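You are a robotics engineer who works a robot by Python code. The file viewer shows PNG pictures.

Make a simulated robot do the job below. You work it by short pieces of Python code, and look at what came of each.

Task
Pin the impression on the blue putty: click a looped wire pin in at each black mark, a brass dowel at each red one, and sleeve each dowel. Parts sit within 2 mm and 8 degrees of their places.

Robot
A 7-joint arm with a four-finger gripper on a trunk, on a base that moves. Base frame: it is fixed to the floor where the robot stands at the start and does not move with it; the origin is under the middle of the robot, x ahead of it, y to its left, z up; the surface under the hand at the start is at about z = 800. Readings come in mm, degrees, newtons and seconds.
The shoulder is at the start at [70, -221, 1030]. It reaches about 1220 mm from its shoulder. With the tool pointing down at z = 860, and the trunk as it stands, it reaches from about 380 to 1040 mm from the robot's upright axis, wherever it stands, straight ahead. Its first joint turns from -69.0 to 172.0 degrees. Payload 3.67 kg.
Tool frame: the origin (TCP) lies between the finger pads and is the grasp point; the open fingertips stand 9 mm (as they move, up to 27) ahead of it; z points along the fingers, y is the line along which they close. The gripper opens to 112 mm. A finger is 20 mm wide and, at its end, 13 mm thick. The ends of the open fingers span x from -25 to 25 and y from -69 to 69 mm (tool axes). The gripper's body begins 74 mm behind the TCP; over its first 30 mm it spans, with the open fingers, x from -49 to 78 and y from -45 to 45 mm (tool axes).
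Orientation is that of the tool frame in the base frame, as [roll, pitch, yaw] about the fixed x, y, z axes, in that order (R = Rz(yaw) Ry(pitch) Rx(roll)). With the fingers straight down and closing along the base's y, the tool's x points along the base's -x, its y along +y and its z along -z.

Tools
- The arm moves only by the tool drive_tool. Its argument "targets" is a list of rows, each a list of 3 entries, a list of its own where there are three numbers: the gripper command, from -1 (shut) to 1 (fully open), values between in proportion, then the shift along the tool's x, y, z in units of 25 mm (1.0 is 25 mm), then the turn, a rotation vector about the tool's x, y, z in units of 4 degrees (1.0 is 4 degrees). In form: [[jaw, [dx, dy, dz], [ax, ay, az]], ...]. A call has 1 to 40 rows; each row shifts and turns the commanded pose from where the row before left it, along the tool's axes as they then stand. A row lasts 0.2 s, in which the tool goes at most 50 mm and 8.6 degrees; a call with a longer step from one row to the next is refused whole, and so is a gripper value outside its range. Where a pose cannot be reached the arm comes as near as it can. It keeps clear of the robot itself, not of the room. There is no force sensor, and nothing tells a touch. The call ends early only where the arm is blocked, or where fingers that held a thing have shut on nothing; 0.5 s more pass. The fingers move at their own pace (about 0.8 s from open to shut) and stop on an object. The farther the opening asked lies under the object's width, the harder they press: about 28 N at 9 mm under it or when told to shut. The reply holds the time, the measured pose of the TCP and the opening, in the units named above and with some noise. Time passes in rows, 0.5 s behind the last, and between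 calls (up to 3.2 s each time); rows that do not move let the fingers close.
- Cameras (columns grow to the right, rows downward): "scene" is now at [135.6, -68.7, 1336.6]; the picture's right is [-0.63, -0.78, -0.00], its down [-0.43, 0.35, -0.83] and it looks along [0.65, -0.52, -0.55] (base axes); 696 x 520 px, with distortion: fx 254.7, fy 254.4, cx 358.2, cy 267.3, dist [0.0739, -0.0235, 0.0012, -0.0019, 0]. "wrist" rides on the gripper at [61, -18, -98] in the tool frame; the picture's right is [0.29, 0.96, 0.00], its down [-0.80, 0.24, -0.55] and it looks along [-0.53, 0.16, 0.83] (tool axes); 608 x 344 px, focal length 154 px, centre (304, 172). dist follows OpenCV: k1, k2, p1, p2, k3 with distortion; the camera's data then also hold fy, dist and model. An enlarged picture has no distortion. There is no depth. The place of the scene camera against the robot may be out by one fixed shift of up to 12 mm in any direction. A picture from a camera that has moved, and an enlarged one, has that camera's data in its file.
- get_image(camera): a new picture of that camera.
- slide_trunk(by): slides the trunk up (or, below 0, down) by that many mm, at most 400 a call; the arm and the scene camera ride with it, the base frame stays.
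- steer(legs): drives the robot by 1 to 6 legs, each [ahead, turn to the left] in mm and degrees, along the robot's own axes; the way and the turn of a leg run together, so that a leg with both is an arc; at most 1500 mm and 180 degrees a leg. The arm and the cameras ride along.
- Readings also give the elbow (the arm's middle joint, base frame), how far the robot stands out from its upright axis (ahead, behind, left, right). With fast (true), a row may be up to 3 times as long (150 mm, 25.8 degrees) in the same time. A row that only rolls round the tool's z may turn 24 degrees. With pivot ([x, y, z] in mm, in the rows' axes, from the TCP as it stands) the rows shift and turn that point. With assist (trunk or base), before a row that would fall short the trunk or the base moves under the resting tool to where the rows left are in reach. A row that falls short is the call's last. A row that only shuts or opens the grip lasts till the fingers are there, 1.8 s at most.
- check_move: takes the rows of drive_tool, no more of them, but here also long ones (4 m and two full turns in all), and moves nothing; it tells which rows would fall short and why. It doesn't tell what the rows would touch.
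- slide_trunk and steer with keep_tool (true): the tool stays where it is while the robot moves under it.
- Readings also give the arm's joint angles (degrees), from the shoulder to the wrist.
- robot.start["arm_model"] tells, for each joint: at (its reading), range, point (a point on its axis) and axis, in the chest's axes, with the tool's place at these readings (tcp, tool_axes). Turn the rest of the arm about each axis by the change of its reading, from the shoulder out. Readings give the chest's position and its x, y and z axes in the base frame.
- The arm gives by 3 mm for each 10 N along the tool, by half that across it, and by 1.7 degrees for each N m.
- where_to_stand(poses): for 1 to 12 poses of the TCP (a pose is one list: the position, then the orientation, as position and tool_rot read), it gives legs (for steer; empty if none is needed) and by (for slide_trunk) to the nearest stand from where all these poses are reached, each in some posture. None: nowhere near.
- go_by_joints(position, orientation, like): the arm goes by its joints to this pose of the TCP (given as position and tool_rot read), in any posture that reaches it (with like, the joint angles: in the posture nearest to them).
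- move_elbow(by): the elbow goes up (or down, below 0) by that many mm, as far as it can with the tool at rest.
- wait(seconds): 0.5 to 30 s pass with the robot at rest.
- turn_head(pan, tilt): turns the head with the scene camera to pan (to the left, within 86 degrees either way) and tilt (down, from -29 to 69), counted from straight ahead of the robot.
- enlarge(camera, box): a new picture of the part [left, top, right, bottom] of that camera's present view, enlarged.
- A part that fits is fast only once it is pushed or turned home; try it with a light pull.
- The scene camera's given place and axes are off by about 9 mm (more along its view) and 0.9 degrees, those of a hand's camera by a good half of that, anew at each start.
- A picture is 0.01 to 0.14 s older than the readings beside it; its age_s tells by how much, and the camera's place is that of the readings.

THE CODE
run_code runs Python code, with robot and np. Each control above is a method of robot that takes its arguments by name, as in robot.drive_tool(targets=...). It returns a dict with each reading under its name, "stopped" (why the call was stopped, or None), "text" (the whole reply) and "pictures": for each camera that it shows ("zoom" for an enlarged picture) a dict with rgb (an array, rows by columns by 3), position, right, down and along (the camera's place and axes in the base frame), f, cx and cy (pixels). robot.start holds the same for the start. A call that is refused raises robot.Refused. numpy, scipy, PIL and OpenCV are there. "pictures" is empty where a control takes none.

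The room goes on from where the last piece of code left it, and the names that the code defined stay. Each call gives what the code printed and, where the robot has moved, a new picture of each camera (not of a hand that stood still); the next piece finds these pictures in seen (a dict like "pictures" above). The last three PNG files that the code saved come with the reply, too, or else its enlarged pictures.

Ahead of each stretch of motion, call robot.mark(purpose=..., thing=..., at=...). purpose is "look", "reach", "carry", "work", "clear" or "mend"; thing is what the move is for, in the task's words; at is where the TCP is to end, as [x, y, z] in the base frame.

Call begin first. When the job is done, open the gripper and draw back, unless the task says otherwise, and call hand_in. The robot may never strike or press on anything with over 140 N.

Request:
begin()

```text
The code runs in /workdir/runs/start0.
time_s: 0.0
position: [635.9, -3.8, 1077.8]
tool_rot: [180.0, -0.1, 180.0]
opening: 112.0
joint angles: [162.5, 0.5, 25.8, 105.6, -9.3, -59.1, 29.5]
elbow: [256.2, -207.5, 1517.7]
trunk travel left (down, up): [-478.0, 362.0]
robot x, y, heading: [0.9, 1.7, 0.1]
stands out: [702.0, 280.0, 300.0, 300.0]
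chest position: [-0.5, -0.5, 1028.8]
chest axes: [[1.0, 0.0, -0.0001], [0.0, 1.0, 0.0002], [0.0001, -0.0002, 1.0]]
head pan, tilt: [-38.7, 33.7]
at 0 s; pictures: scene, wrist
```

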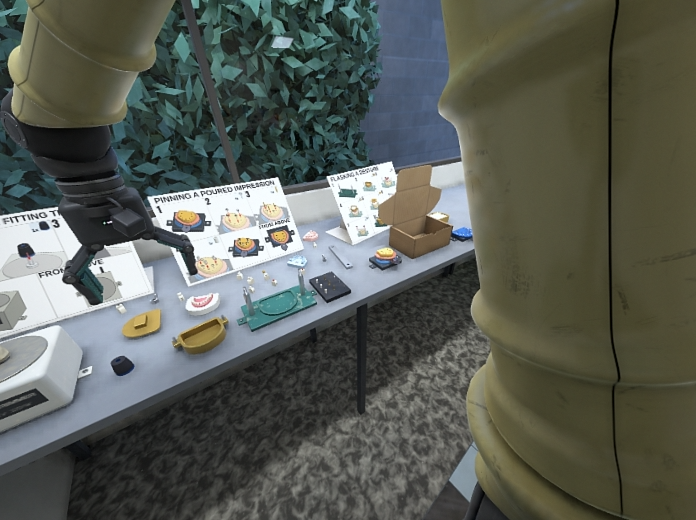

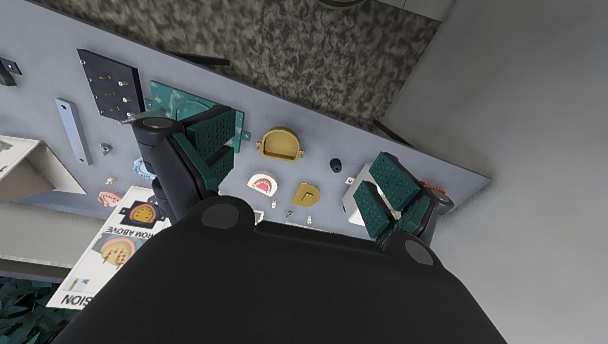

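```python
from PIL import Image
import cv2, json
print({k:v for k,v in robot.start.items() if k not in ('pictures','text')})
def save(p,name):
    Image.fromarray(np.asarray(p['rgb']).astype(np.uint8)).save(name)
def zoom(cam,box,name=None):
    r=robot.enlarge(camera=cam,box=box)
    p=r['pictures']['zoom']
    if name: save(p,name)
    return p
z1=zoom('scene',[140,170,310,290],'z1.png')
z2=zoom('scene',[295,230,415,320],'z2.png')
z3=zoom('scene',[320,150,480,270],'z3.png')
print({k:(v if k!='rgb' else v.shape) for k,v in z1.items()})
```

```text
{'stopped': None, 'time_s': 0.0, 'position': [635.9, -3.8, 1077.8], 'tool_rot': [180.0, -0.1, 180.0], 'opening': 112.0, 'joint angles': [162.5, 0.5, 25.8, 105.6, -9.3, -59.1, 29.5], 'elbow': [256.2, -207.5, 1517.7], 'trunk travel left (down, up)': [-478.0, 362.0], 'robot x, y, heading': [0.9, 1.7, 0.1], 'stands out': [702.0, 280.0, 300.0, 300.0], 'chest position': [-0.5, -0.5, 1028.8], 'chest axes': [[1.0, 0.0, -0.0001], [0.0, 1.0, 0.0002], [0.0001, -0.0002, 1.0]], 'head pan, tilt': [-38.7, 33.7], 'arm_model': {'at': [162.47, 0.52, 25.85, 105.6, -9.35, -59.06, 29.47], 'range': [[-66.0, 170.0], [-23.0, 147.0], [-147.0, 147.0], [2.0, 144.0], [-164.0, 164.0], [-115.0, 115.0], [-172.0, 172.0]], 'point': [[69.9, -136.0, 0.1], [69.9, -221.3, 0.1], [116.8, -222.7, 148.9], [257.8, -210.0, 486.2], [391.6, -141.2, 438.2], [635.3, -3.4, 270.5], [635.4, -3.4, 215.5]], 'axis': [[0.0, -1.0, 0.0002], [0.9536, -0.0001, -0.3011], [0.3011, -0.009, 0.9536], [-0.4133, 0.9, 0.139], [0.7468, 0.4223, -0.5138], [0.4924, -0.8704, 0.0004], [0.0004, -0.0002, -1.0]], 'slides': [False, False, False, False, False, False, False], 'tcp': [635.4, -3.4, 49.0], 'tool_axes': [[-1.0, -0.0005, -0.0004], [-0.0005, 1.0, -0.0002], [0.0004, -0.0002, -1.0]]}}
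{'position': array([ 135.6,  -68.7, 1336.6]), 'right': array([-6.252e-01, -7.805e-01, -1.000e-04]), 'down': array([-0.4327,  0.3467, -0.8322]), 'along': array([ 0.6495, -0.5203, -0.5545]), 'f': 1098.0, 'cx': 900.8, 'cy': 417.3, 'age_s': 0.052, 'rgb': (517, 696, 3)}
at 0 s; pictures: z1.png, z2.png, z3.png
```

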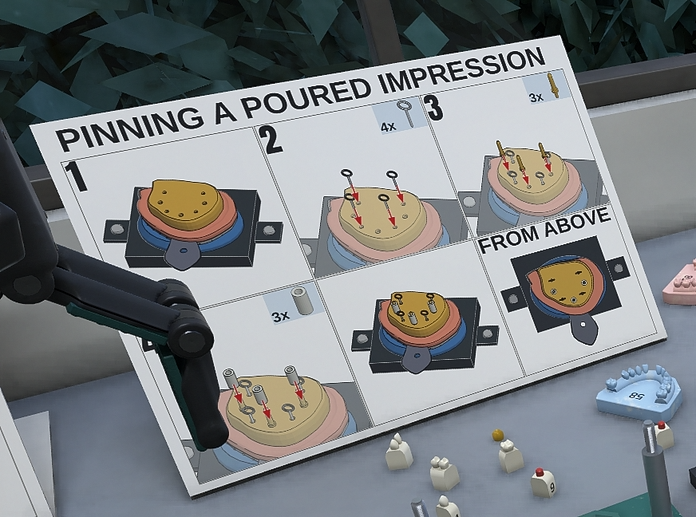

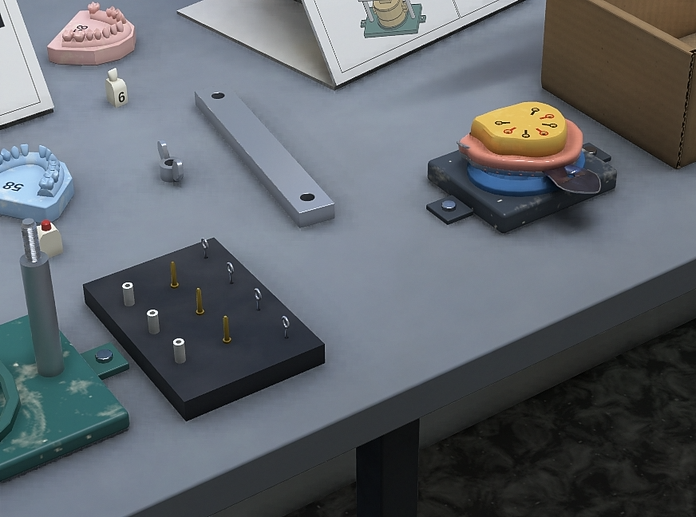

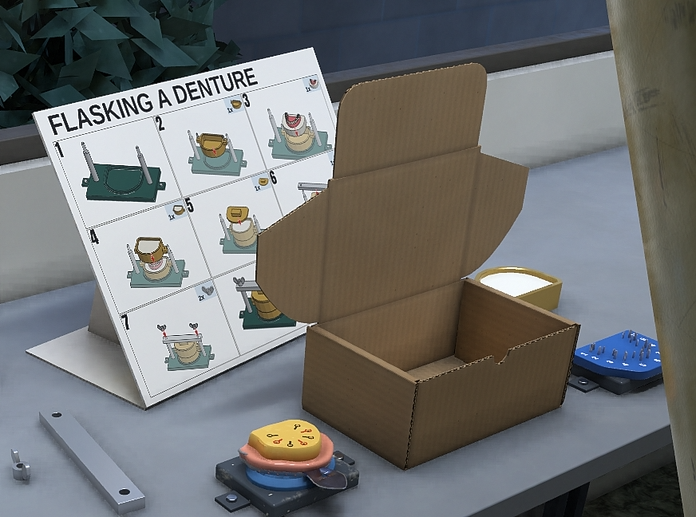

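```python
z1=zoom('scene',[362,240,412,278],'z1.png')
z2=zoom('scene',[305,265,357,304],'z2.png')
z3=zoom('scene',[222,210,300,268],'z3.png')
for z in (z1,z2): print({k:(v if k!='rgb' else v.shape) for k,v in z.items()})
def ray(p,u,v):
    d=np.array(p['along'])+np.array(p['right'])*(u-p['cx'])/p['f']+np.array(p['down'])*(v-p['cy'])/p['f']
    return np.array(p['position'],float),d/np.linalg.norm(d)
def hit(p,u,v,z):
    o,d=ray(p,u,v); return o+d*(z-o[2])/d[2]
def proj(p,X):
    d=np.asarray(X,float)-np.array(p['position']); w=d@np.array(p['along'])
    return np.stack([p['cx']+p['f']*(d@np.array(p['right']))/w, p['cy']+p['f']*(d@np.array(p['down']))/w],-1)
print(hit(z1,348,258,830),hit(z2,348,258,815))
```

```text
{'position': array([ 135.6,  -68.7, 1336.6]), 'right': array([-6.252e-01, -7.805e-01, -1.000e-04]), 'down': array([-0.4327,  0.3467, -0.8322]), 'along': array([ 0.6495, -0.5203, -0.5545]), 'f': 3461.4, 'cx': -42.8, 'cy': 371.6, 'age_s': 0.052, 'rgb': (517, 696, 3)}
{'position': array([ 135.6,  -68.7, 1336.6]), 'right': array([-6.252e-01, -7.805e-01, -1.000e-04]), 'down': array([-0.4327,  0.3467, -0.8322]), 'along': array([ 0.6495, -0.5203, -0.5545]), 'f': 3380.9, 'cx': 707.1, 'cy': 30.5, 'age_s': 0.052, 'rgb': (517, 696, 3)}
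[ 705.53956562 -664.28124283  830.        ] [ 722.39144565 -422.48111158  815.        ]
at 0 s; pictures: z1.png, z2.png, z3.png
```

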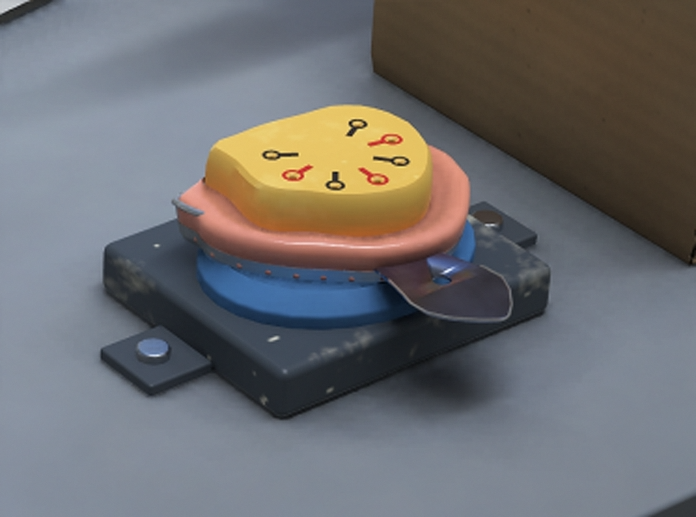

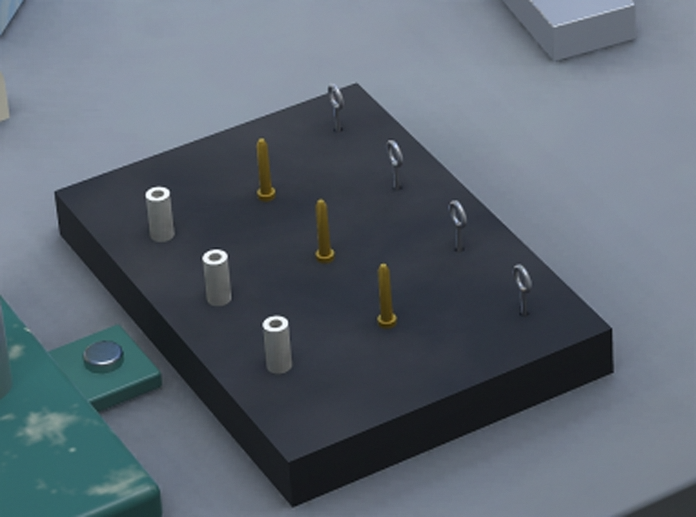

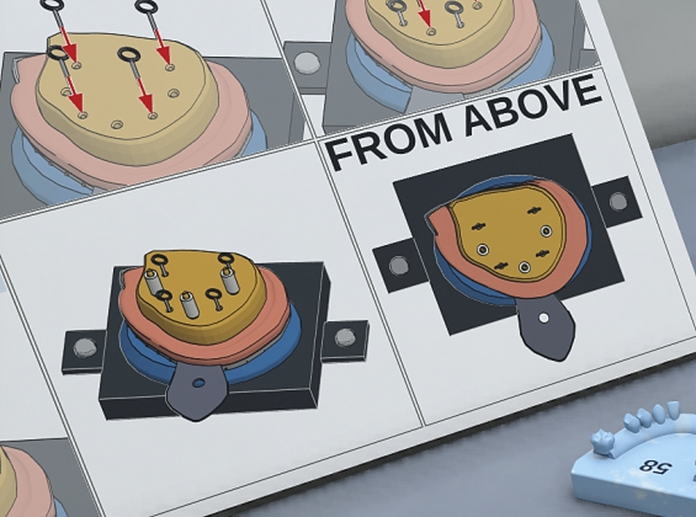

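```python
z1=zoom('scene',[262,220,298,252],'z1.png')
z2=zoom('scene',[226,230,266,260],'z2.png')
z3=zoom('scene',[205,178,290,236],'z3.png')
```

```text
at 0 s; pictures: z1.png, z2.png, z3.png
```

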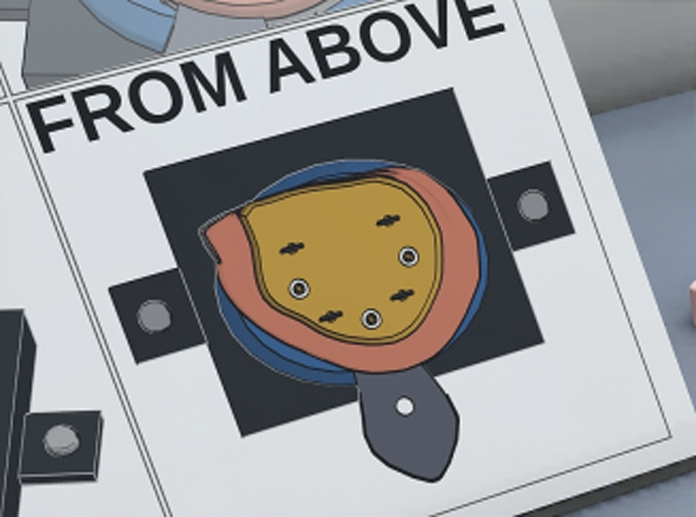

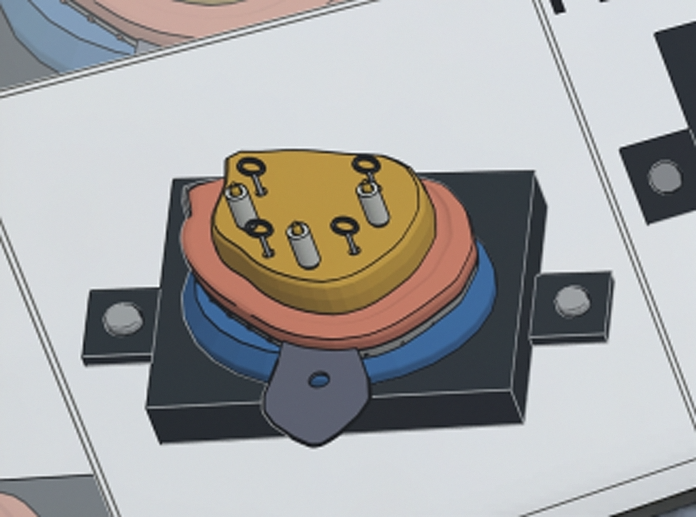

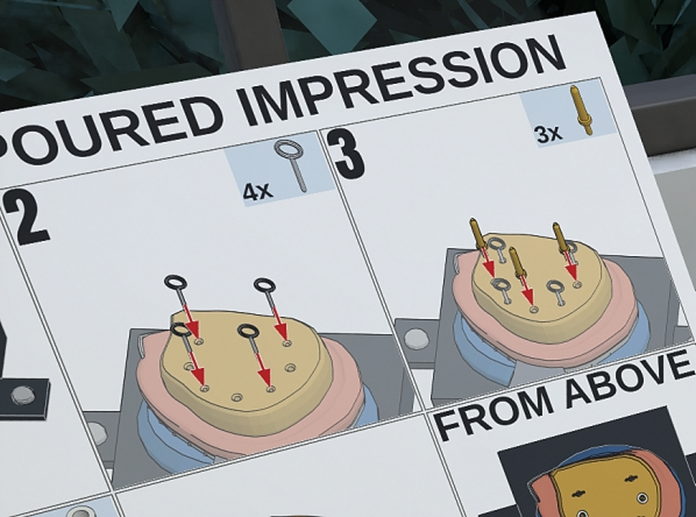

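```python
w1=zoom('wrist',[110,80,290,240],'z1.png')
w2=zoom('wrist',[320,130,480,270],'z2.png')
z3=zoom('scene',[50,170,230,320],'z3.png')
for z in (w1,w2): print({k:(v if k!='rgb' else v.shape) for k,v in z.items()})
```

```text
{'position': array([ 575.9,  -21.5, 1177.3]), 'right': array([-0.2893,  0.9573, -0.0024]), 'down': array([0.7965, 0.2422, 0.5539]), 'along': array([ 0.5309,  0.1583, -0.8326]), 'f': 330.0, 'cx': 527.6, 'cy': 197.8, 'age_s': 0.041, 'rgb': (344, 608, 3)}
{'position': array([ 575.9,  -21.5, 1177.3]), 'right': array([-0.2893,  0.9573, -0.0024]), 'down': array([0.7965, 0.2422, 0.5539]), 'along': array([ 0.5309,  0.1583, -0.8326]), 'f': 377.1, 'cx': 68.1, 'cy': 103.2, 'age_s': 0.041, 'rgb': (344, 608, 3)}
at 0 s; pictures: z1.png, z2.png, z3.png
```

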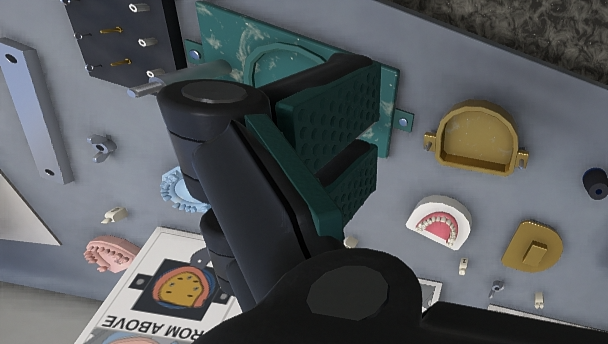

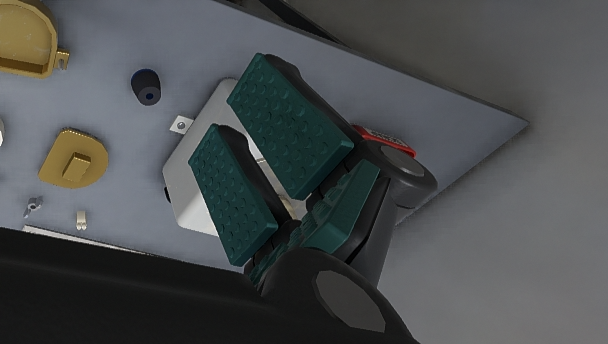

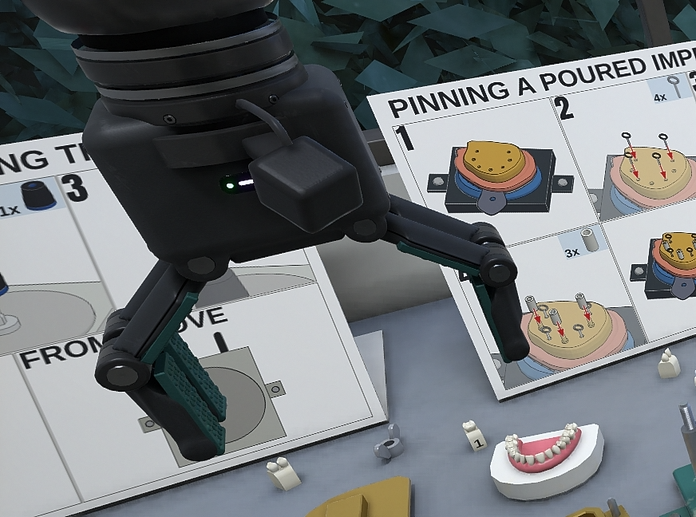

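```python
np.set_printoptions(precision=2,suppress=True,linewidth=160)
s_imp0=zoom('scene',[367,243,407,273],'z1.png')
s_rack0=zoom('scene',[305,265,357,304])
w_rack0=zoom('wrist',[50,45,190,125],'z2.png')
s_all=zoom('scene',[130,150,490,420],'z3.png')
for i in range(4):
    r=robot.get_image(camera='wrist')
    print({k:v for k,v in r.items() if k not in('pictures','text')}, {k:v for k,v in r['pictures']['wrist'].items() if k!='rgb'})
```

```text
{'stopped': None, 'taken': ''} {'position': array([ 575.9,  -21.5, 1177.3]), 'right': array([-0.29,  0.96, -0.  ]), 'down': array([0.8 , 0.24, 0.55]), 'along': array([ 0.53,  0.16, -0.83]), 'f': 153.5, 'cx': 304.0, 'cy': 172.0, 'age_s': 0.041}
{'stopped': None, 'taken': ''} {'position': array([ 575.9,  -21.5, 1177.3]), 'right': array([-0.29,  0.96, -0.  ]), 'down': array([0.8 , 0.24, 0.55]), 'along': array([ 0.53,  0.16, -0.83]), 'f': 153.5, 'cx': 304.0, 'cy': 172.0, 'age_s': 0.041}
{'stopped': None, 'taken': ''} {'position': array([ 575.9,  -21.5, 1177.3]), 'right': array([-0.29,  0.96, -0.  ]), 'down': array([0.8 , 0.24, 0.55]), 'along': array([ 0.53,  0.16, -0.83]), 'f': 153.5, 'cx': 304.0, 'cy': 172.0, 'age_s': 0.041}
{'stopped': None, 'taken': ''} {'position': array([ 575.9,  -21.5, 1177.3]), 'right': array([-0.29,  0.96, -0.  ]), 'down': array([0.8 , 0.24, 0.55]), 'along': array([ 0.53,  0.16, -0.83]), 'f': 153.5, 'cx': 304.0, 'cy': 172.0, 'age_s': 0.041}
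at 0 s; pictures: z1.png, z2.png, z3.png
```

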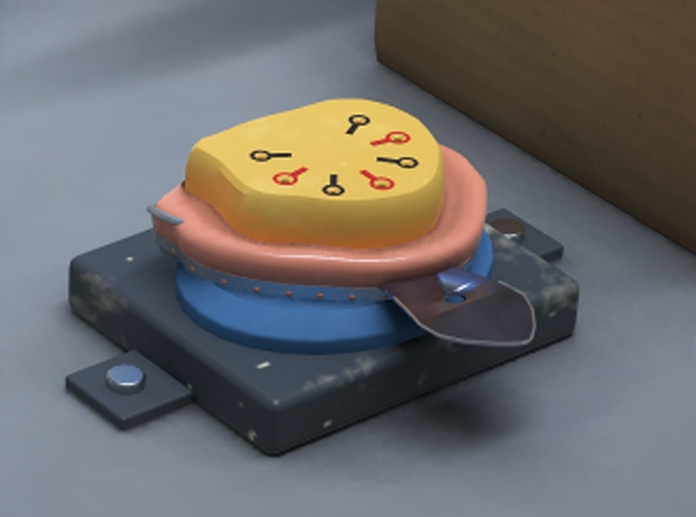

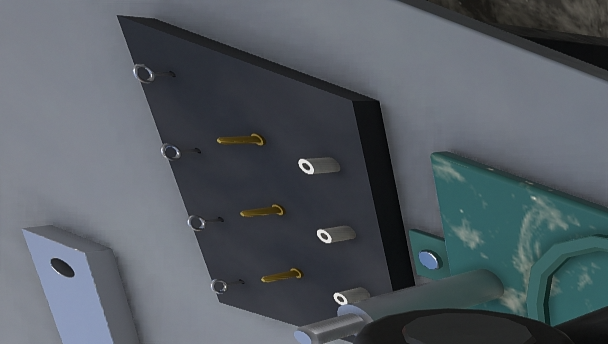

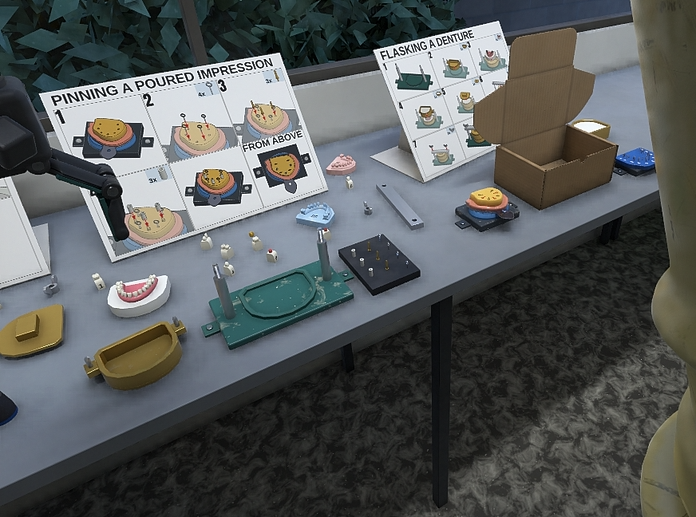

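```python
def tri(obs):
    A=np.zeros((3,3));b=np.zeros(3);rs=[]
    for p,u,v in obs:
        o,d=ray(p,u,v);M=np.eye(3)-np.outer(d,d);A+=M;b+=M@o;rs.append((o,M))
    X=np.linalg.solve(A,b)
    return X,[round(float(np.linalg.norm(M@(X-o))),2) for o,M in rs]
for n,a,b in [('sl1',(276,323),(306,166)),('sl2',(215,257),(324,236)),('sl3',(157,194),(340,298)),('d1 base',(387,320),(257,140)),('d1 tip',(384,265),(218,140)),('d2 base',(324,256),(278,211)),('d3 base',(266,194),(297,274)),('p1 base',(524,314),(172,74)),('p1 loop',(522,279),(144,73)),('p4 base',(337,130),(241,282)),('corner',(612,327),(117,15)),('cornerb',(613,372),(157,18)),('corner2',(289,462),(352,101)),('corner2b',(294,506),(379,101))]:
    print(n,*tri([(s_rack0,*a),(w_rack0,*b)]))
print('table edge',hit(s_all,0,487,800),hit(s_all,440,287,800),hit(s_all,655,190,800))
print('leg',hit(s_all,440,505,0))
print('box',hit(s_all,539,210,800),hit(s_all,611,181,800),hit(s_all,496,183,800))
print('card1',hit(s_all,112,262,800),hit(s_all,328,191,800),'card2',hit(s_all,425,182,800))
print('posts',hit(s_all,226,316,808),hit(s_all,327,276,808))
print('imp base',hit(s_imp0,275,456,800),hit(s_imp0,577,332,800),hit(s_imp0,70,302,800), 'lugs',hit(s_imp0,125,376,806),hit(s_imp0,506,226,806))
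def height(p,u,v,xy):
    o,d=ray(p,u,v);t=np.dot(np.array(xy)-o[:2],d[:2])/np.dot(d[:2],d[:2]);return o+t*d
print('post top',height(s_all,320,229,hit(s_all,327,276,808)[:2]))
print('box top',height(s_all,541,171,hit(s_all,539,210,800)[:2]),'lid',height(s_all,515,37,hit(s_all,496,183,800)[:2]))
H0px=[(260,156),(286,179),(333,190),(381,184),(406,163),(398,137),(359,120)]
for u,v in H0px: print(hit(s_imp0,u,v,850))
```

```text
sl1 [ 714.21 -392.82  806.63] [6.02, 6.02]
sl2 [ 748.78 -396.53  804.75] [5.97, 5.97]
sl3 [ 782.77 -399.77  803.52] [6.07, 6.07]
d1 base [ 712.83 -424.6   793.36] [5.36, 5.36]
d1 tip [ 712.19 -424.43  811.19] [5.57, 5.57]
d2 base [ 747.7  -428.36  791.24] [5.29, 5.29]
d3 base [ 782.5  -432.41  789.14] [5.59, 5.59]
p1 base [ 693.49 -453.78  792.84] [5.3, 5.3]
p1 loop [ 693.47 -453.63  804.18] [5.32, 5.32]
p4 base [ 797.2  -465.25  787.9 ] [5.31, 5.31]
corner [ 674.58 -467.65  793.34] [5.4, 5.4]
cornerb [ 674.19 -467.14  778.67] [5.79, 5.79]
corner2 [ 680.3  -373.45  794.87] [6.06, 6.06]
corner2b [ 680.17 -373.44  780.69] [6.28, 6.28]
table edge [659.89 116.44 800.  ] [ 617.28 -466.75  800.  ] [  573.69 -1036.13   800.  ]
leg [ 659.23 -507.66   -0.  ]
box [ 676.34 -775.97  800.  ] [ 658.01 -996.33  800.  ] [ 812.96 -788.07  800.  ]
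card1 [1028.48  -60.29  800.  ] [1015.36 -477.91  800.  ] card2 [ 915.72 -667.24  800.  ]
posts [ 760.06 -167.26  808.  ] [ 749.21 -331.77  808.  ]
imp base [ 690.15 -627.68  800.  ] [ 682.96 -724.94  800.  ] [ 773.55 -634.54  800.  ] lugs [ 732.23 -616.54  806.  ] [ 723.66 -740.78  806.  ]
post top [ 749.07 -332.08  902.26]
box top [ 681.33 -772.09  888.34] lid [ 802.53 -797.61 1113.05]
[ 735.89 -662.01  850.  ]
[ 723.78 -659.34  850.  ]
[ 712.85 -664.6   850.  ]
[ 707.64 -675.66  850.  ]
[ 711.06 -687.54  850.  ]
[ 721.41 -695.03  850.  ]
[ 733.55 -693.46  850.  ]
at 0 s; pictures: none, as the robot has not moved
```

```python
from scipy.spatial.transform import Rotation as Rot
from scipy.optimize import least_squares
AM=robot.start['arm_model']
def fk(q):
    R=np.eye(3);t=np.zeros(3);pts=[]
    for i in range(7):
        p=np.array(AM['point'][i]);a=np.array(AM['axis'][i]);a=a/np.linalg.norm(a)
        pts.append(R@p+t)
        Ri=Rot.from_rotvec(a*np.radians(q[i]-AM['at'][i])).as_matrix()
        t=R@(p-Ri@p)+t;R=R@Ri
    return R@np.array(AM['tcp'])+t,R@np.array(AM['tool_axes']).T,np.array(pts)
def Rtool(phi,th):
    ph,t=np.radians(phi),np.radians(th)
    h=np.array([np.cos(ph),np.sin(ph),0]);up=np.array([0,0,1.])
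    x=h*np.cos(t)-up*np.sin(t);z=-up*np.cos(t)-h*np.sin(t)
    return np.stack([x,np.cross(z,x),z],1)
rng=np.array(AM['range'])
def ik(P,R,q0):
    def f(q):
        p,r,_=fk(q)
        return np.r_[p-P,300*Rot.from_matrix(r@R.T).as_rotvec(),0.02*(q-q0)]
    s=least_squares(f,np.clip(q0,rng[:,0]+.1,rng[:,1]-.1),bounds=(rng[:,0],rng[:,1]))
    return s.x,np.linalg.norm(s.fun[:6])
def segd(a,b,c,d):
    A=a+np.linspace(0,1,60)[:,None]*(b-a);B=c+np.linspace(0,1,60)[:,None]*(d-c)
    return np.linalg.norm(A[:,None]-B[None],axis=2).min()
G=np.array([22,0,22.])
for st in [(200,-400,-15,930),(200,-400,-35,930),(200,-400,-55,930),(200,-400,-35,1030),(200,-400,-35,850)]:
    Rz=Rot.from_euler('z',st[2],degrees=True).as_matrix();c=np.array([st[0],st[1],st[3]])
    print(st);q=np.array(AM['at'])
    for X,phi in [((690,-452,822),175),((790,-462,822),175),((720,-676,865),86),((720,-676,865),180),((745,-400,822),90)]:
        R=Rtool(phi,30);P=np.array(X)-R@G
        q,e=ik(Rz.T@(P-c),Rz.T@R,q)
        pts=fk(q)[2]@Rz.T+c
        piv=c+Rz@[50,0,307];dd=np.array(X)-piv;dd[2]=0;cam=piv+110*dd/np.linalg.norm(dd)
        print('  ',X,phi,q.round(0),round(e,1),'elbow',pts[3].round(0),'clear',round(segd(cam,np.array(X),pts[1],pts[3])),round(segd(cam,np.array(X),pts[3],pts[5])))
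```

```text
(200, -400, -15, 930)
   (690, -452, 822) 175 [170.  -6.  42. 137. -73. -18. 100.] 0.1 elbow [ 342. -587. 1432.] clear 191 59
   (790, -462, 822) 175 [160.  -4.  38. 126. -72. -23.  90.] 0.0 elbow [ 423. -628. 1406.] clear 206 89
   (720, -676, 865) 86 [166.  -7.  20. 123. -36. -53. 125.] 0.0 elbow [ 382. -601. 1421.] clear 144 162
   (720, -676, 865) 180 [167.  24.  23. 137. -76. -26.  64.] 0.0 elbow [ 293. -859. 1392.] clear 280 120
   (745, -400, 822) 90 [163. -23.  41. 109. -24. -61. 136.] 0.0 elbow [ 429. -457. 1370.] clear 95 145
(200, -400, -35, 930)
   (690, -452, 822) 175 [170. -14.  55. 128. -61. -15.  83.] 0.0 elbow [ 306. -557. 1417.] clear 175 61
   (790, -462, 822) 175 [159. -15.  52. 116. -61. -21.  75.] 0.0 elbow [ 384. -605. 1385.] clear 180 91
   (720, -676, 865) 86 [166. -19.  34. 112. -28. -53. 115.] 0.0 elbow [ 357. -547. 1394.] clear 103 146
   (720, -676, 865) 180 [156.  12.  42. 127. -67. -24.  54.] 0.0 elbow [ 273. -824. 1389.] clear 287 118
   (745, -400, 822) 90 [150. -23.  65.  99. -45. -74. 147.] 0.0 elbow [ 467. -571. 1325.] clear 163 149
(200, -400, -55, 930)
   (690, -452, 822) 175 [170. -19.  69. 121. -54. -15.  70.] 0.0 elbow [ 281. -546. 1400.] clear 165 65
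   (790, -462, 822) 175 [159. -23.  67. 107. -55. -23.  64.] 0.0 elbow [ 354. -597. 1359.] clear 160 94
   (720, -676, 865) 86 [163. -23.  53. 102. -36. -58. 117.] 0.0 elbow [ 338. -582. 1370.] clear 113 138
   (720, -676, 865) 180 [143.   4.  62. 117. -69. -31.  49.] 0.0 elbow [ 245. -849. 1338.] clear 304 117
   (745, -400, 822) 90 [126. -23.  90. 100. -72. -91. 154.] 62.4 elbow [ 467. -754. 1206.] clear 284 132
(200, -400, -35, 1030)
   (690, -452, 822) 175 [ 138.   -7.   63.  130. -105.  -45.  114.] 0.0 elbow [ 477. -751. 1397.] clear 269 37
   (790, -462, 822) 175 [133.  -8.  60. 117. -99. -42. 101.] 0.0 elbow [ 503. -757. 1368.] clear 272 66
   (720, -676, 865) 86 [143.  -5.  47. 115. -62. -64. 146.] 0.0 elbow [ 440. -755. 1428.] clear 209 144
   (720, -676, 865) 180 [ 143.   13.   44.  130. -100.  -28.   82.] 0.0 elbow [ 346. -886. 1425.] clear 292 94
   (745, -400, 822) 90 [132. -23.  67. 101. -61. -78. 160.] 0.0 elbow [ 555. -633. 1332.] clear 211 143
(200, -400, -35, 850)
   (690, -452, 822) 175 [170.  -5.  59. 125. -49. -26.  68.] 0.0 elbow [ 264. -619. 1354.] clear 229 86
   (790, -462, 822) 175 [161.  -9.  56. 113. -49. -29.  63.] 0.0 elbow [ 344. -638. 1325.] clear 211 114
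   (720, -676, 865) 86 [170. -15.  35. 109. -27. -61. 111.] 0.0 elbow [ 314. -561. 1334.] clear 131 158
   (720, -676, 865) 180 [157.  19.  49. 123. -59. -35.  45.] 0.0 elbow [ 229. -863. 1301.] clear 315 140
   (745, -400, 822) 90 [162. -23.  62.  96. -33. -75. 135.] 0.0 elbow [ 396. -523. 1287.] clear 128 145
at 0 s; pictures: none, as the robot has not moved
```

```python
def sim_legs(legs,x=0.9,y=1.7,h=0.1):
    for d,a in legs:
        for i in range(100):
            h+=a/200;x+=d/100*np.cos(np.radians(h));y+=d/100*np.sin(np.radians(h));h+=a/200
    return x,y,h
legs=[[50,-75],[325,0],[50,65]]
print(sim_legs(legs))
def show(r): print({k:v for k,v in r.items() if k not in('pictures','text')})
robot.mark(purpose='reach',thing='looped wire pin',at=[785,-485,1078])
r=robot.steer(legs=legs);show(r)
r=robot.turn_head(pan=5,tilt=33);show(r)
```

```text
(np.float64(157.48380214753288), np.float64(-372.26156521842086), -9.899999999999682)
{'stopped': None, 'time_s': 8.3, 'position': [785.6, -474.1, 1078.4], 'tool_rot': [179.9, 0.0, 171.2], 'opening': 112.0, 'joint angles': [162.5, 0.5, 25.8, 105.6, -9.3, -59.1, 29.4], 'elbow': [381.2, -619.0, 1516.6], 'trunk travel left (down, up)': [-478.0, 362.0], 'robot x, y, heading': [160.0, -376.9, -8.5], 'stands out': [702.0, 280.0, 300.0, 300.0], 'chest position': [157.3, -374.3, 1030.0], 'chest axes': [[0.9885, -0.1511, -0.0002], [0.1511, 0.9885, 0.0005], [0.0001, -0.0005, 1.0]], 'head pan, tilt': [-38.7, 33.7]}
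{'stopped': None, 'time_s': 9.8, 'position': [785.7, -473.6, 1078.3], 'tool_rot': [179.9, 0.0, 171.2], 'opening': 112.0, 'joint angles': [162.4, 0.4, 25.9, 105.5, -9.3, -59.0, 29.5], 'elbow': [384.2, -621.4, 1514.1], 'trunk travel left (down, up)': [-478.0, 362.0], 'robot x, y, heading': [160.0, -376.8, -8.6], 'stands out': [703.0, 280.0, 300.0, 300.0], 'chest position': [157.3, -374.0, 1030.0], 'chest axes': [[0.9883, -0.1523, -0.0001], [0.1523, 0.9883, 0.0002], [0.0001, -0.0003, 1.0]], 'head pan, tilt': [4.9, 33.1]}
at 10 s; pictures: scene, wrist
```

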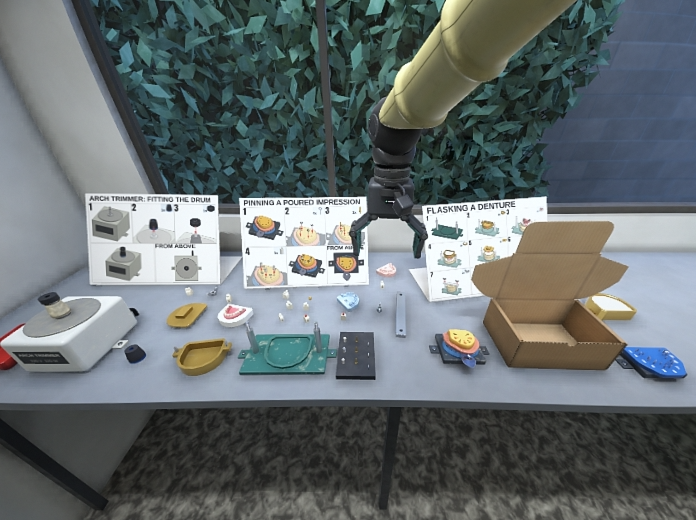

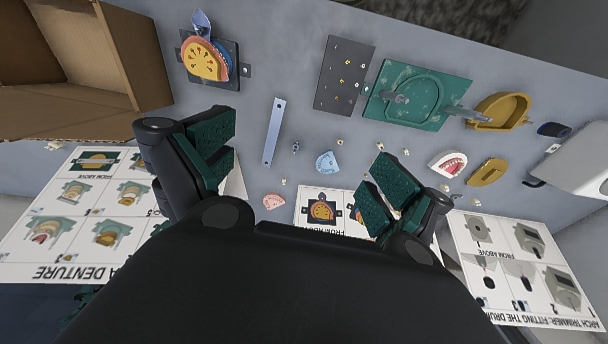

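```python
last=r
V={}
def zc(cam,X,half,name=None,key=None):
    """enlarge about the 3D point X, half = half width in px of the plain picture"""
    p=robot.get_image(camera=cam)['pictures'][cam]
    d=np.asarray(X,float)-p['position'];x=d@p['right']/(d@p['along']);y=d@p['down']/(d@p['along'])
    if 'dist' in p:
        k1,k2,p1,p2,k3=p['dist'];r2=x*x+y*y;s=1+k1*r2+k2*r2*r2
        x,y=x*s+2*p1*x*y+p2*(r2+2*x*x),y*s+p1*(r2+2*y*y)+2*p2*x*y
    u,v=p['cx']+p['f']*x,p['cy']+p['f']*y
    h,w=p['rgb'].shape[:2];hv=half*h/w
    u=np.clip(u,half,w-half);v=np.clip(v,hv,h-hv)
    z=zoom(cam,[int(round(u-half)),int(round(v-hv)),int(round(u+half)),int(round(v+hv))],name)
    z['pose']=(np.array(last['position']),np.array(last['tool_rot']));z['cam']=cam
    if key: V[key]=z
    return z
a=zc('wrist',[722,-677,840],55,'z1.png','w1_imp')
b=zc('wrist',[740,-428,805],80,'z2.png','w1_rack')
c=zc('scene',[722,-677,835],45,'z3.png','s1_imp')
d=zc('scene',[740,-428,805],45,None,'s1_rack')
np.set_printoptions(precision=4)
for z in (a,b,c,d): print({k:v for k,v in z.items() if k!='rgb'})
```

```text
{'position': array([ 723.6, -483. , 1176.2]), 'right': array([-0.1396,  0.9902,  0.0002]), 'down': array([0.8244, 0.1161, 0.554 ]), 'along': array([ 0.5485,  0.0774, -0.8325]), 'f': 848.3, 'cx': 923.1, 'cy': 846.3, 'age_s': 0.02, 'pose': (array([ 785.7, -473.6, 1078.3]), array([179.9,   0. , 171.2])), 'cam': 'wrist'}
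{'position': array([ 723.6, -483. , 1176.2]), 'right': array([-0.1396,  0.9902,  0.0002]), 'down': array([0.8244, 0.1161, 0.554 ]), 'along': array([ 0.5485,  0.0774, -0.8325]), 'f': 580.2, 'cx': 209.5, 'cy': 506.5, 'age_s': 0.02, 'pose': (array([ 785.7, -473.6, 1078.3]), array([179.9,   0. , 171.2])), 'cam': 'wrist'}
{'position': array([ 316.1, -389.1, 1337.7]), 'right': array([-0.0668, -0.9978, -0.0003]), 'down': array([-0.5446,  0.0366, -0.8379]), 'along': array([ 0.836 , -0.0558, -0.5458]), 'f': 1989.0, 'cx': -470.4, 'cy': -341.1, 'age_s': 0.032, 'pose': (array([ 785.7, -473.6, 1078.3]), array([179.9,   0. , 171.2])), 'cam': 'scene'}
{'position': array([ 316.1, -389.1, 1337.7]), 'right': array([-0.0668, -0.9978, -0.0003]), 'down': array([-0.5446,  0.0366, -0.8379]), 'along': array([ 0.836 , -0.0558, -0.5458]), 'f': 1979.8, 'cx': 318.1, 'cy': -395.9, 'age_s': 0.032, 'pose': (array([ 785.7, -473.6, 1078.3]), array([179.9,   0. , 171.2])), 'cam': 'scene'}
at 10 s; pictures: z1.png, z2.png, z3.png
```

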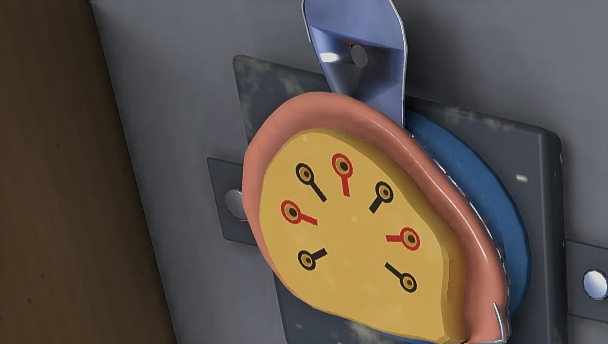

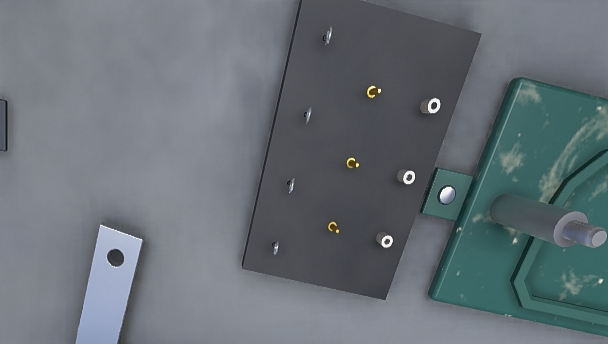

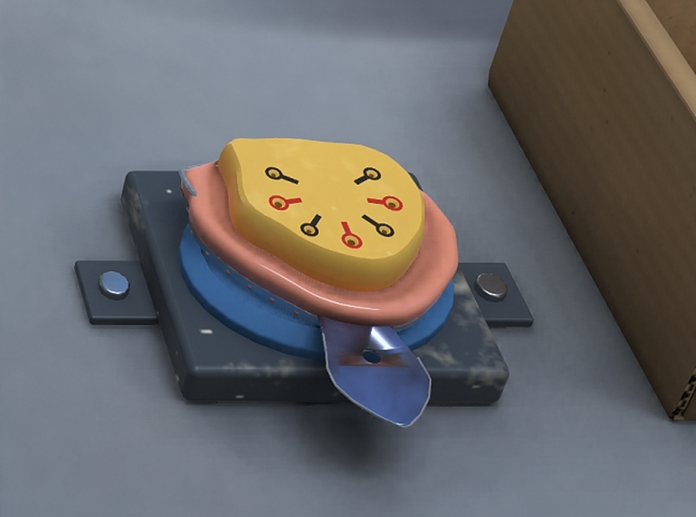

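```python
zc('wrist',[722,-680,842],30,None,'w1_imp2')
zc('scene',[722,-677,845],22,None,'s1_imp2')
robot.mark(purpose='reach',thing='looped wire pin',at=[786,-474,1078])
r=robot.slide_trunk(by=-190,keep_tool=True);show(r);last=r
c=zc('scene',[722,-677,845],28,'z1.png','s2_imp')
d=zc('scene',[740,-428,805],36,'z2.png','s2_rack')
zc('wrist',[722,-680,842],30,'z3.png','w2_imp')
zc('wrist',[735,-428,805],85,None,'w2_rack')
for k in ('s2_imp','w2_imp'): print({k:v for k,v in V[k].items() if k!='rgb'})
```

```text
{'stopped': None, 'time_s': 13.2, 'position': [784.5, -474.5, 1079.4], 'tool_rot': [179.9, 0.0, 171.2], 'opening': 112.0, 'joint angles': [168.0, 2.1, 27.6, 89.7, -7.5, -80.6, 27.9], 'elbow': [330.8, -625.3, 1345.4], 'trunk travel left (down, up)': [-288.0, 552.0], 'robot x, y, heading': [160.0, -376.8, -8.6], 'stands out': [692.0, 280.0, 300.0, 302.0], 'chest position': [156.7, -373.8, 840.3], 'chest axes': [[0.9883, -0.1523, 0.0], [0.1523, 0.9883, 0.0001], [0.0, -0.0001, 1.0]], 'head pan, tilt': [4.9, 33.1]}
{'position': array([ 316. , -388.8, 1148.8]), 'right': array([-0.0666, -0.9978, -0.0001]), 'down': array([-0.5445,  0.0364, -0.838 ]), 'along': array([ 0.8361, -0.0558, -0.5457]), 'f': 3160.4, 'cx': -1225.2, 'cy': 115.4, 'age_s': 0.033, 'pose': (array([ 784.5, -474.5, 1079.4]), array([179.9,   0. , 171.2])), 'cam': 'scene'}
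{'position': array([ 723.4, -482.3, 1175.4]), 'right': array([-0.1405,  0.9901, -0.0001]), 'down': array([0.8245, 0.117 , 0.5536]), 'along': array([ 0.5481,  0.0776, -0.8327]), 'f': 1552.9, 'cx': 1467.5, 'cy': 1416.5, 'age_s': 0.021, 'pose': (array([ 784.5, -474.5, 1079.4]), array([179.9,   0. , 171.2])), 'cam': 'wrist'}
at 13 s; pictures: scene, wrist, z1.png, z2.png, z3.png
```

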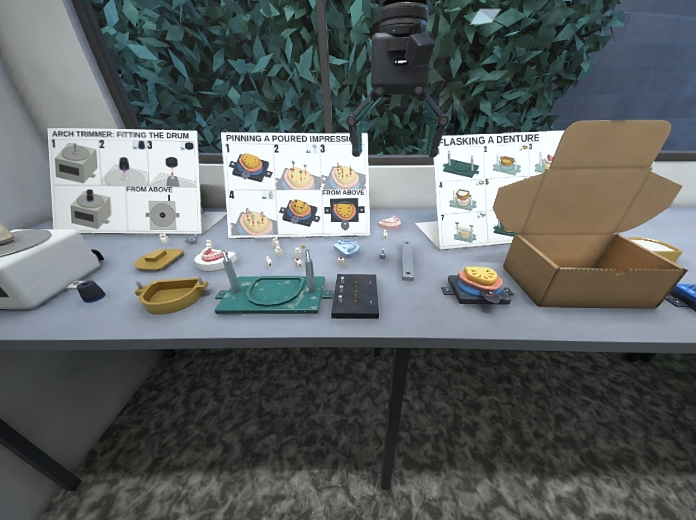

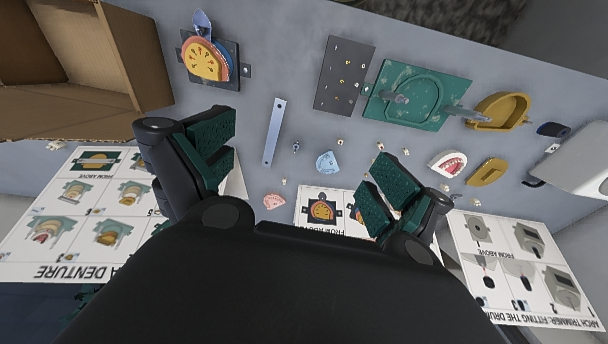

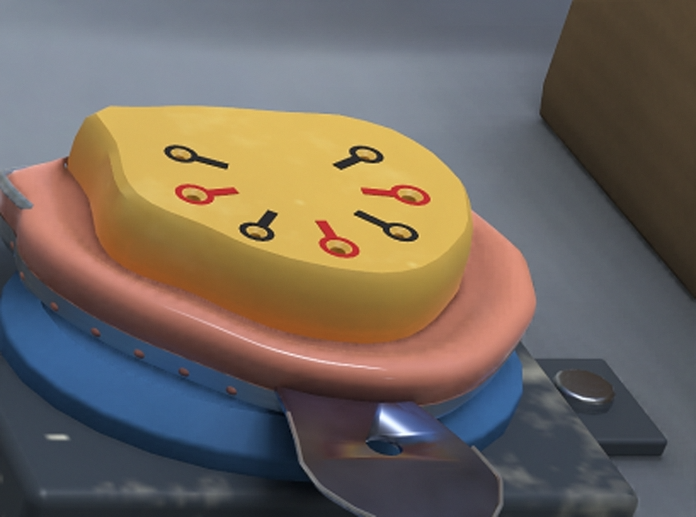

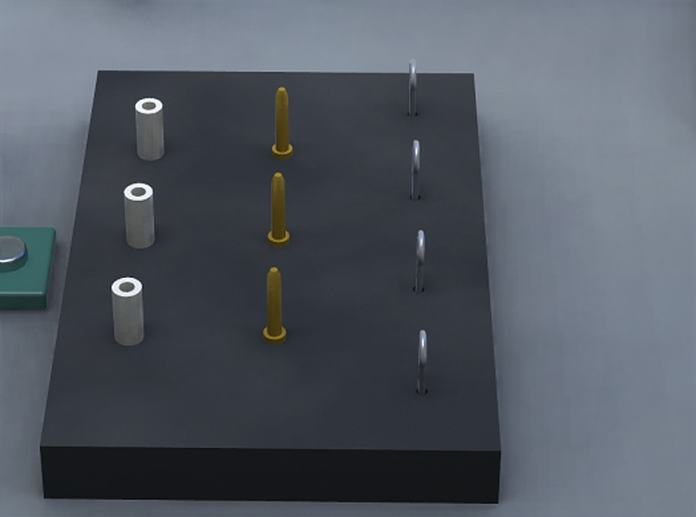

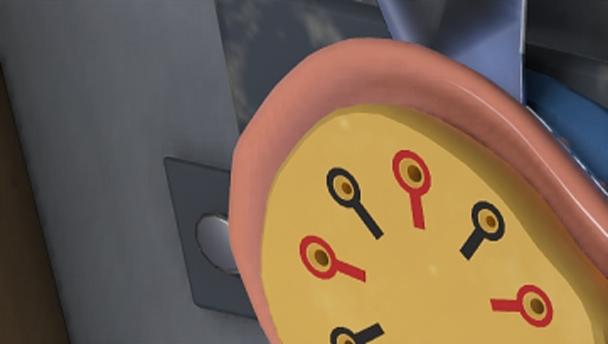

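```python
zc('wrist',[728,-676,846],42,None,'w2_imp')
def rectify(p,C,half,res=0.1,ex=np.array([1.,0,0]),ey=np.array([0,1.,0])):
    g=np.arange(-half,half+res/2,res);gx,gy=np.meshgrid(g,g)
    X=np.asarray(C)+gx[...,None]*ex+gy[...,None]*ey
    uv=proj(p,X).astype(np.float32)
    return cv2.remap(np.asarray(p['rgb']).astype(np.float32),uv[...,0],uv[...,1],cv2.INTER_CUBIC),g
V['s0_imp']=s_imp0;s_imp0['cam']='scene';V['s0_rack']=s_rack0;s_rack0['cam']='scene';V['w0_rack']=w_rack0;w_rack0['cam']='wrist'
ims=[rectify(V[k],[722,-677,848],35,0.2)[0] for k in ('s0_imp','s1_imp2','s2_imp','w1_imp','w2_imp','w1_imp2')]
Image.fromarray(np.clip(np.vstack([np.hstack(ims[:3]),np.hstack(ims[3:])]),0,255).astype(np.uint8)).save('z1.png')
save(V['s1_rack'],'z2.png');Image.fromarray(np.vstack([V['w2_rack']['rgb'],V['w2_imp']['rgb']]).astype(np.uint8)).save('z3.png')
```

```text
at 13 s; pictures: z1.png, z2.png, z3.png
```

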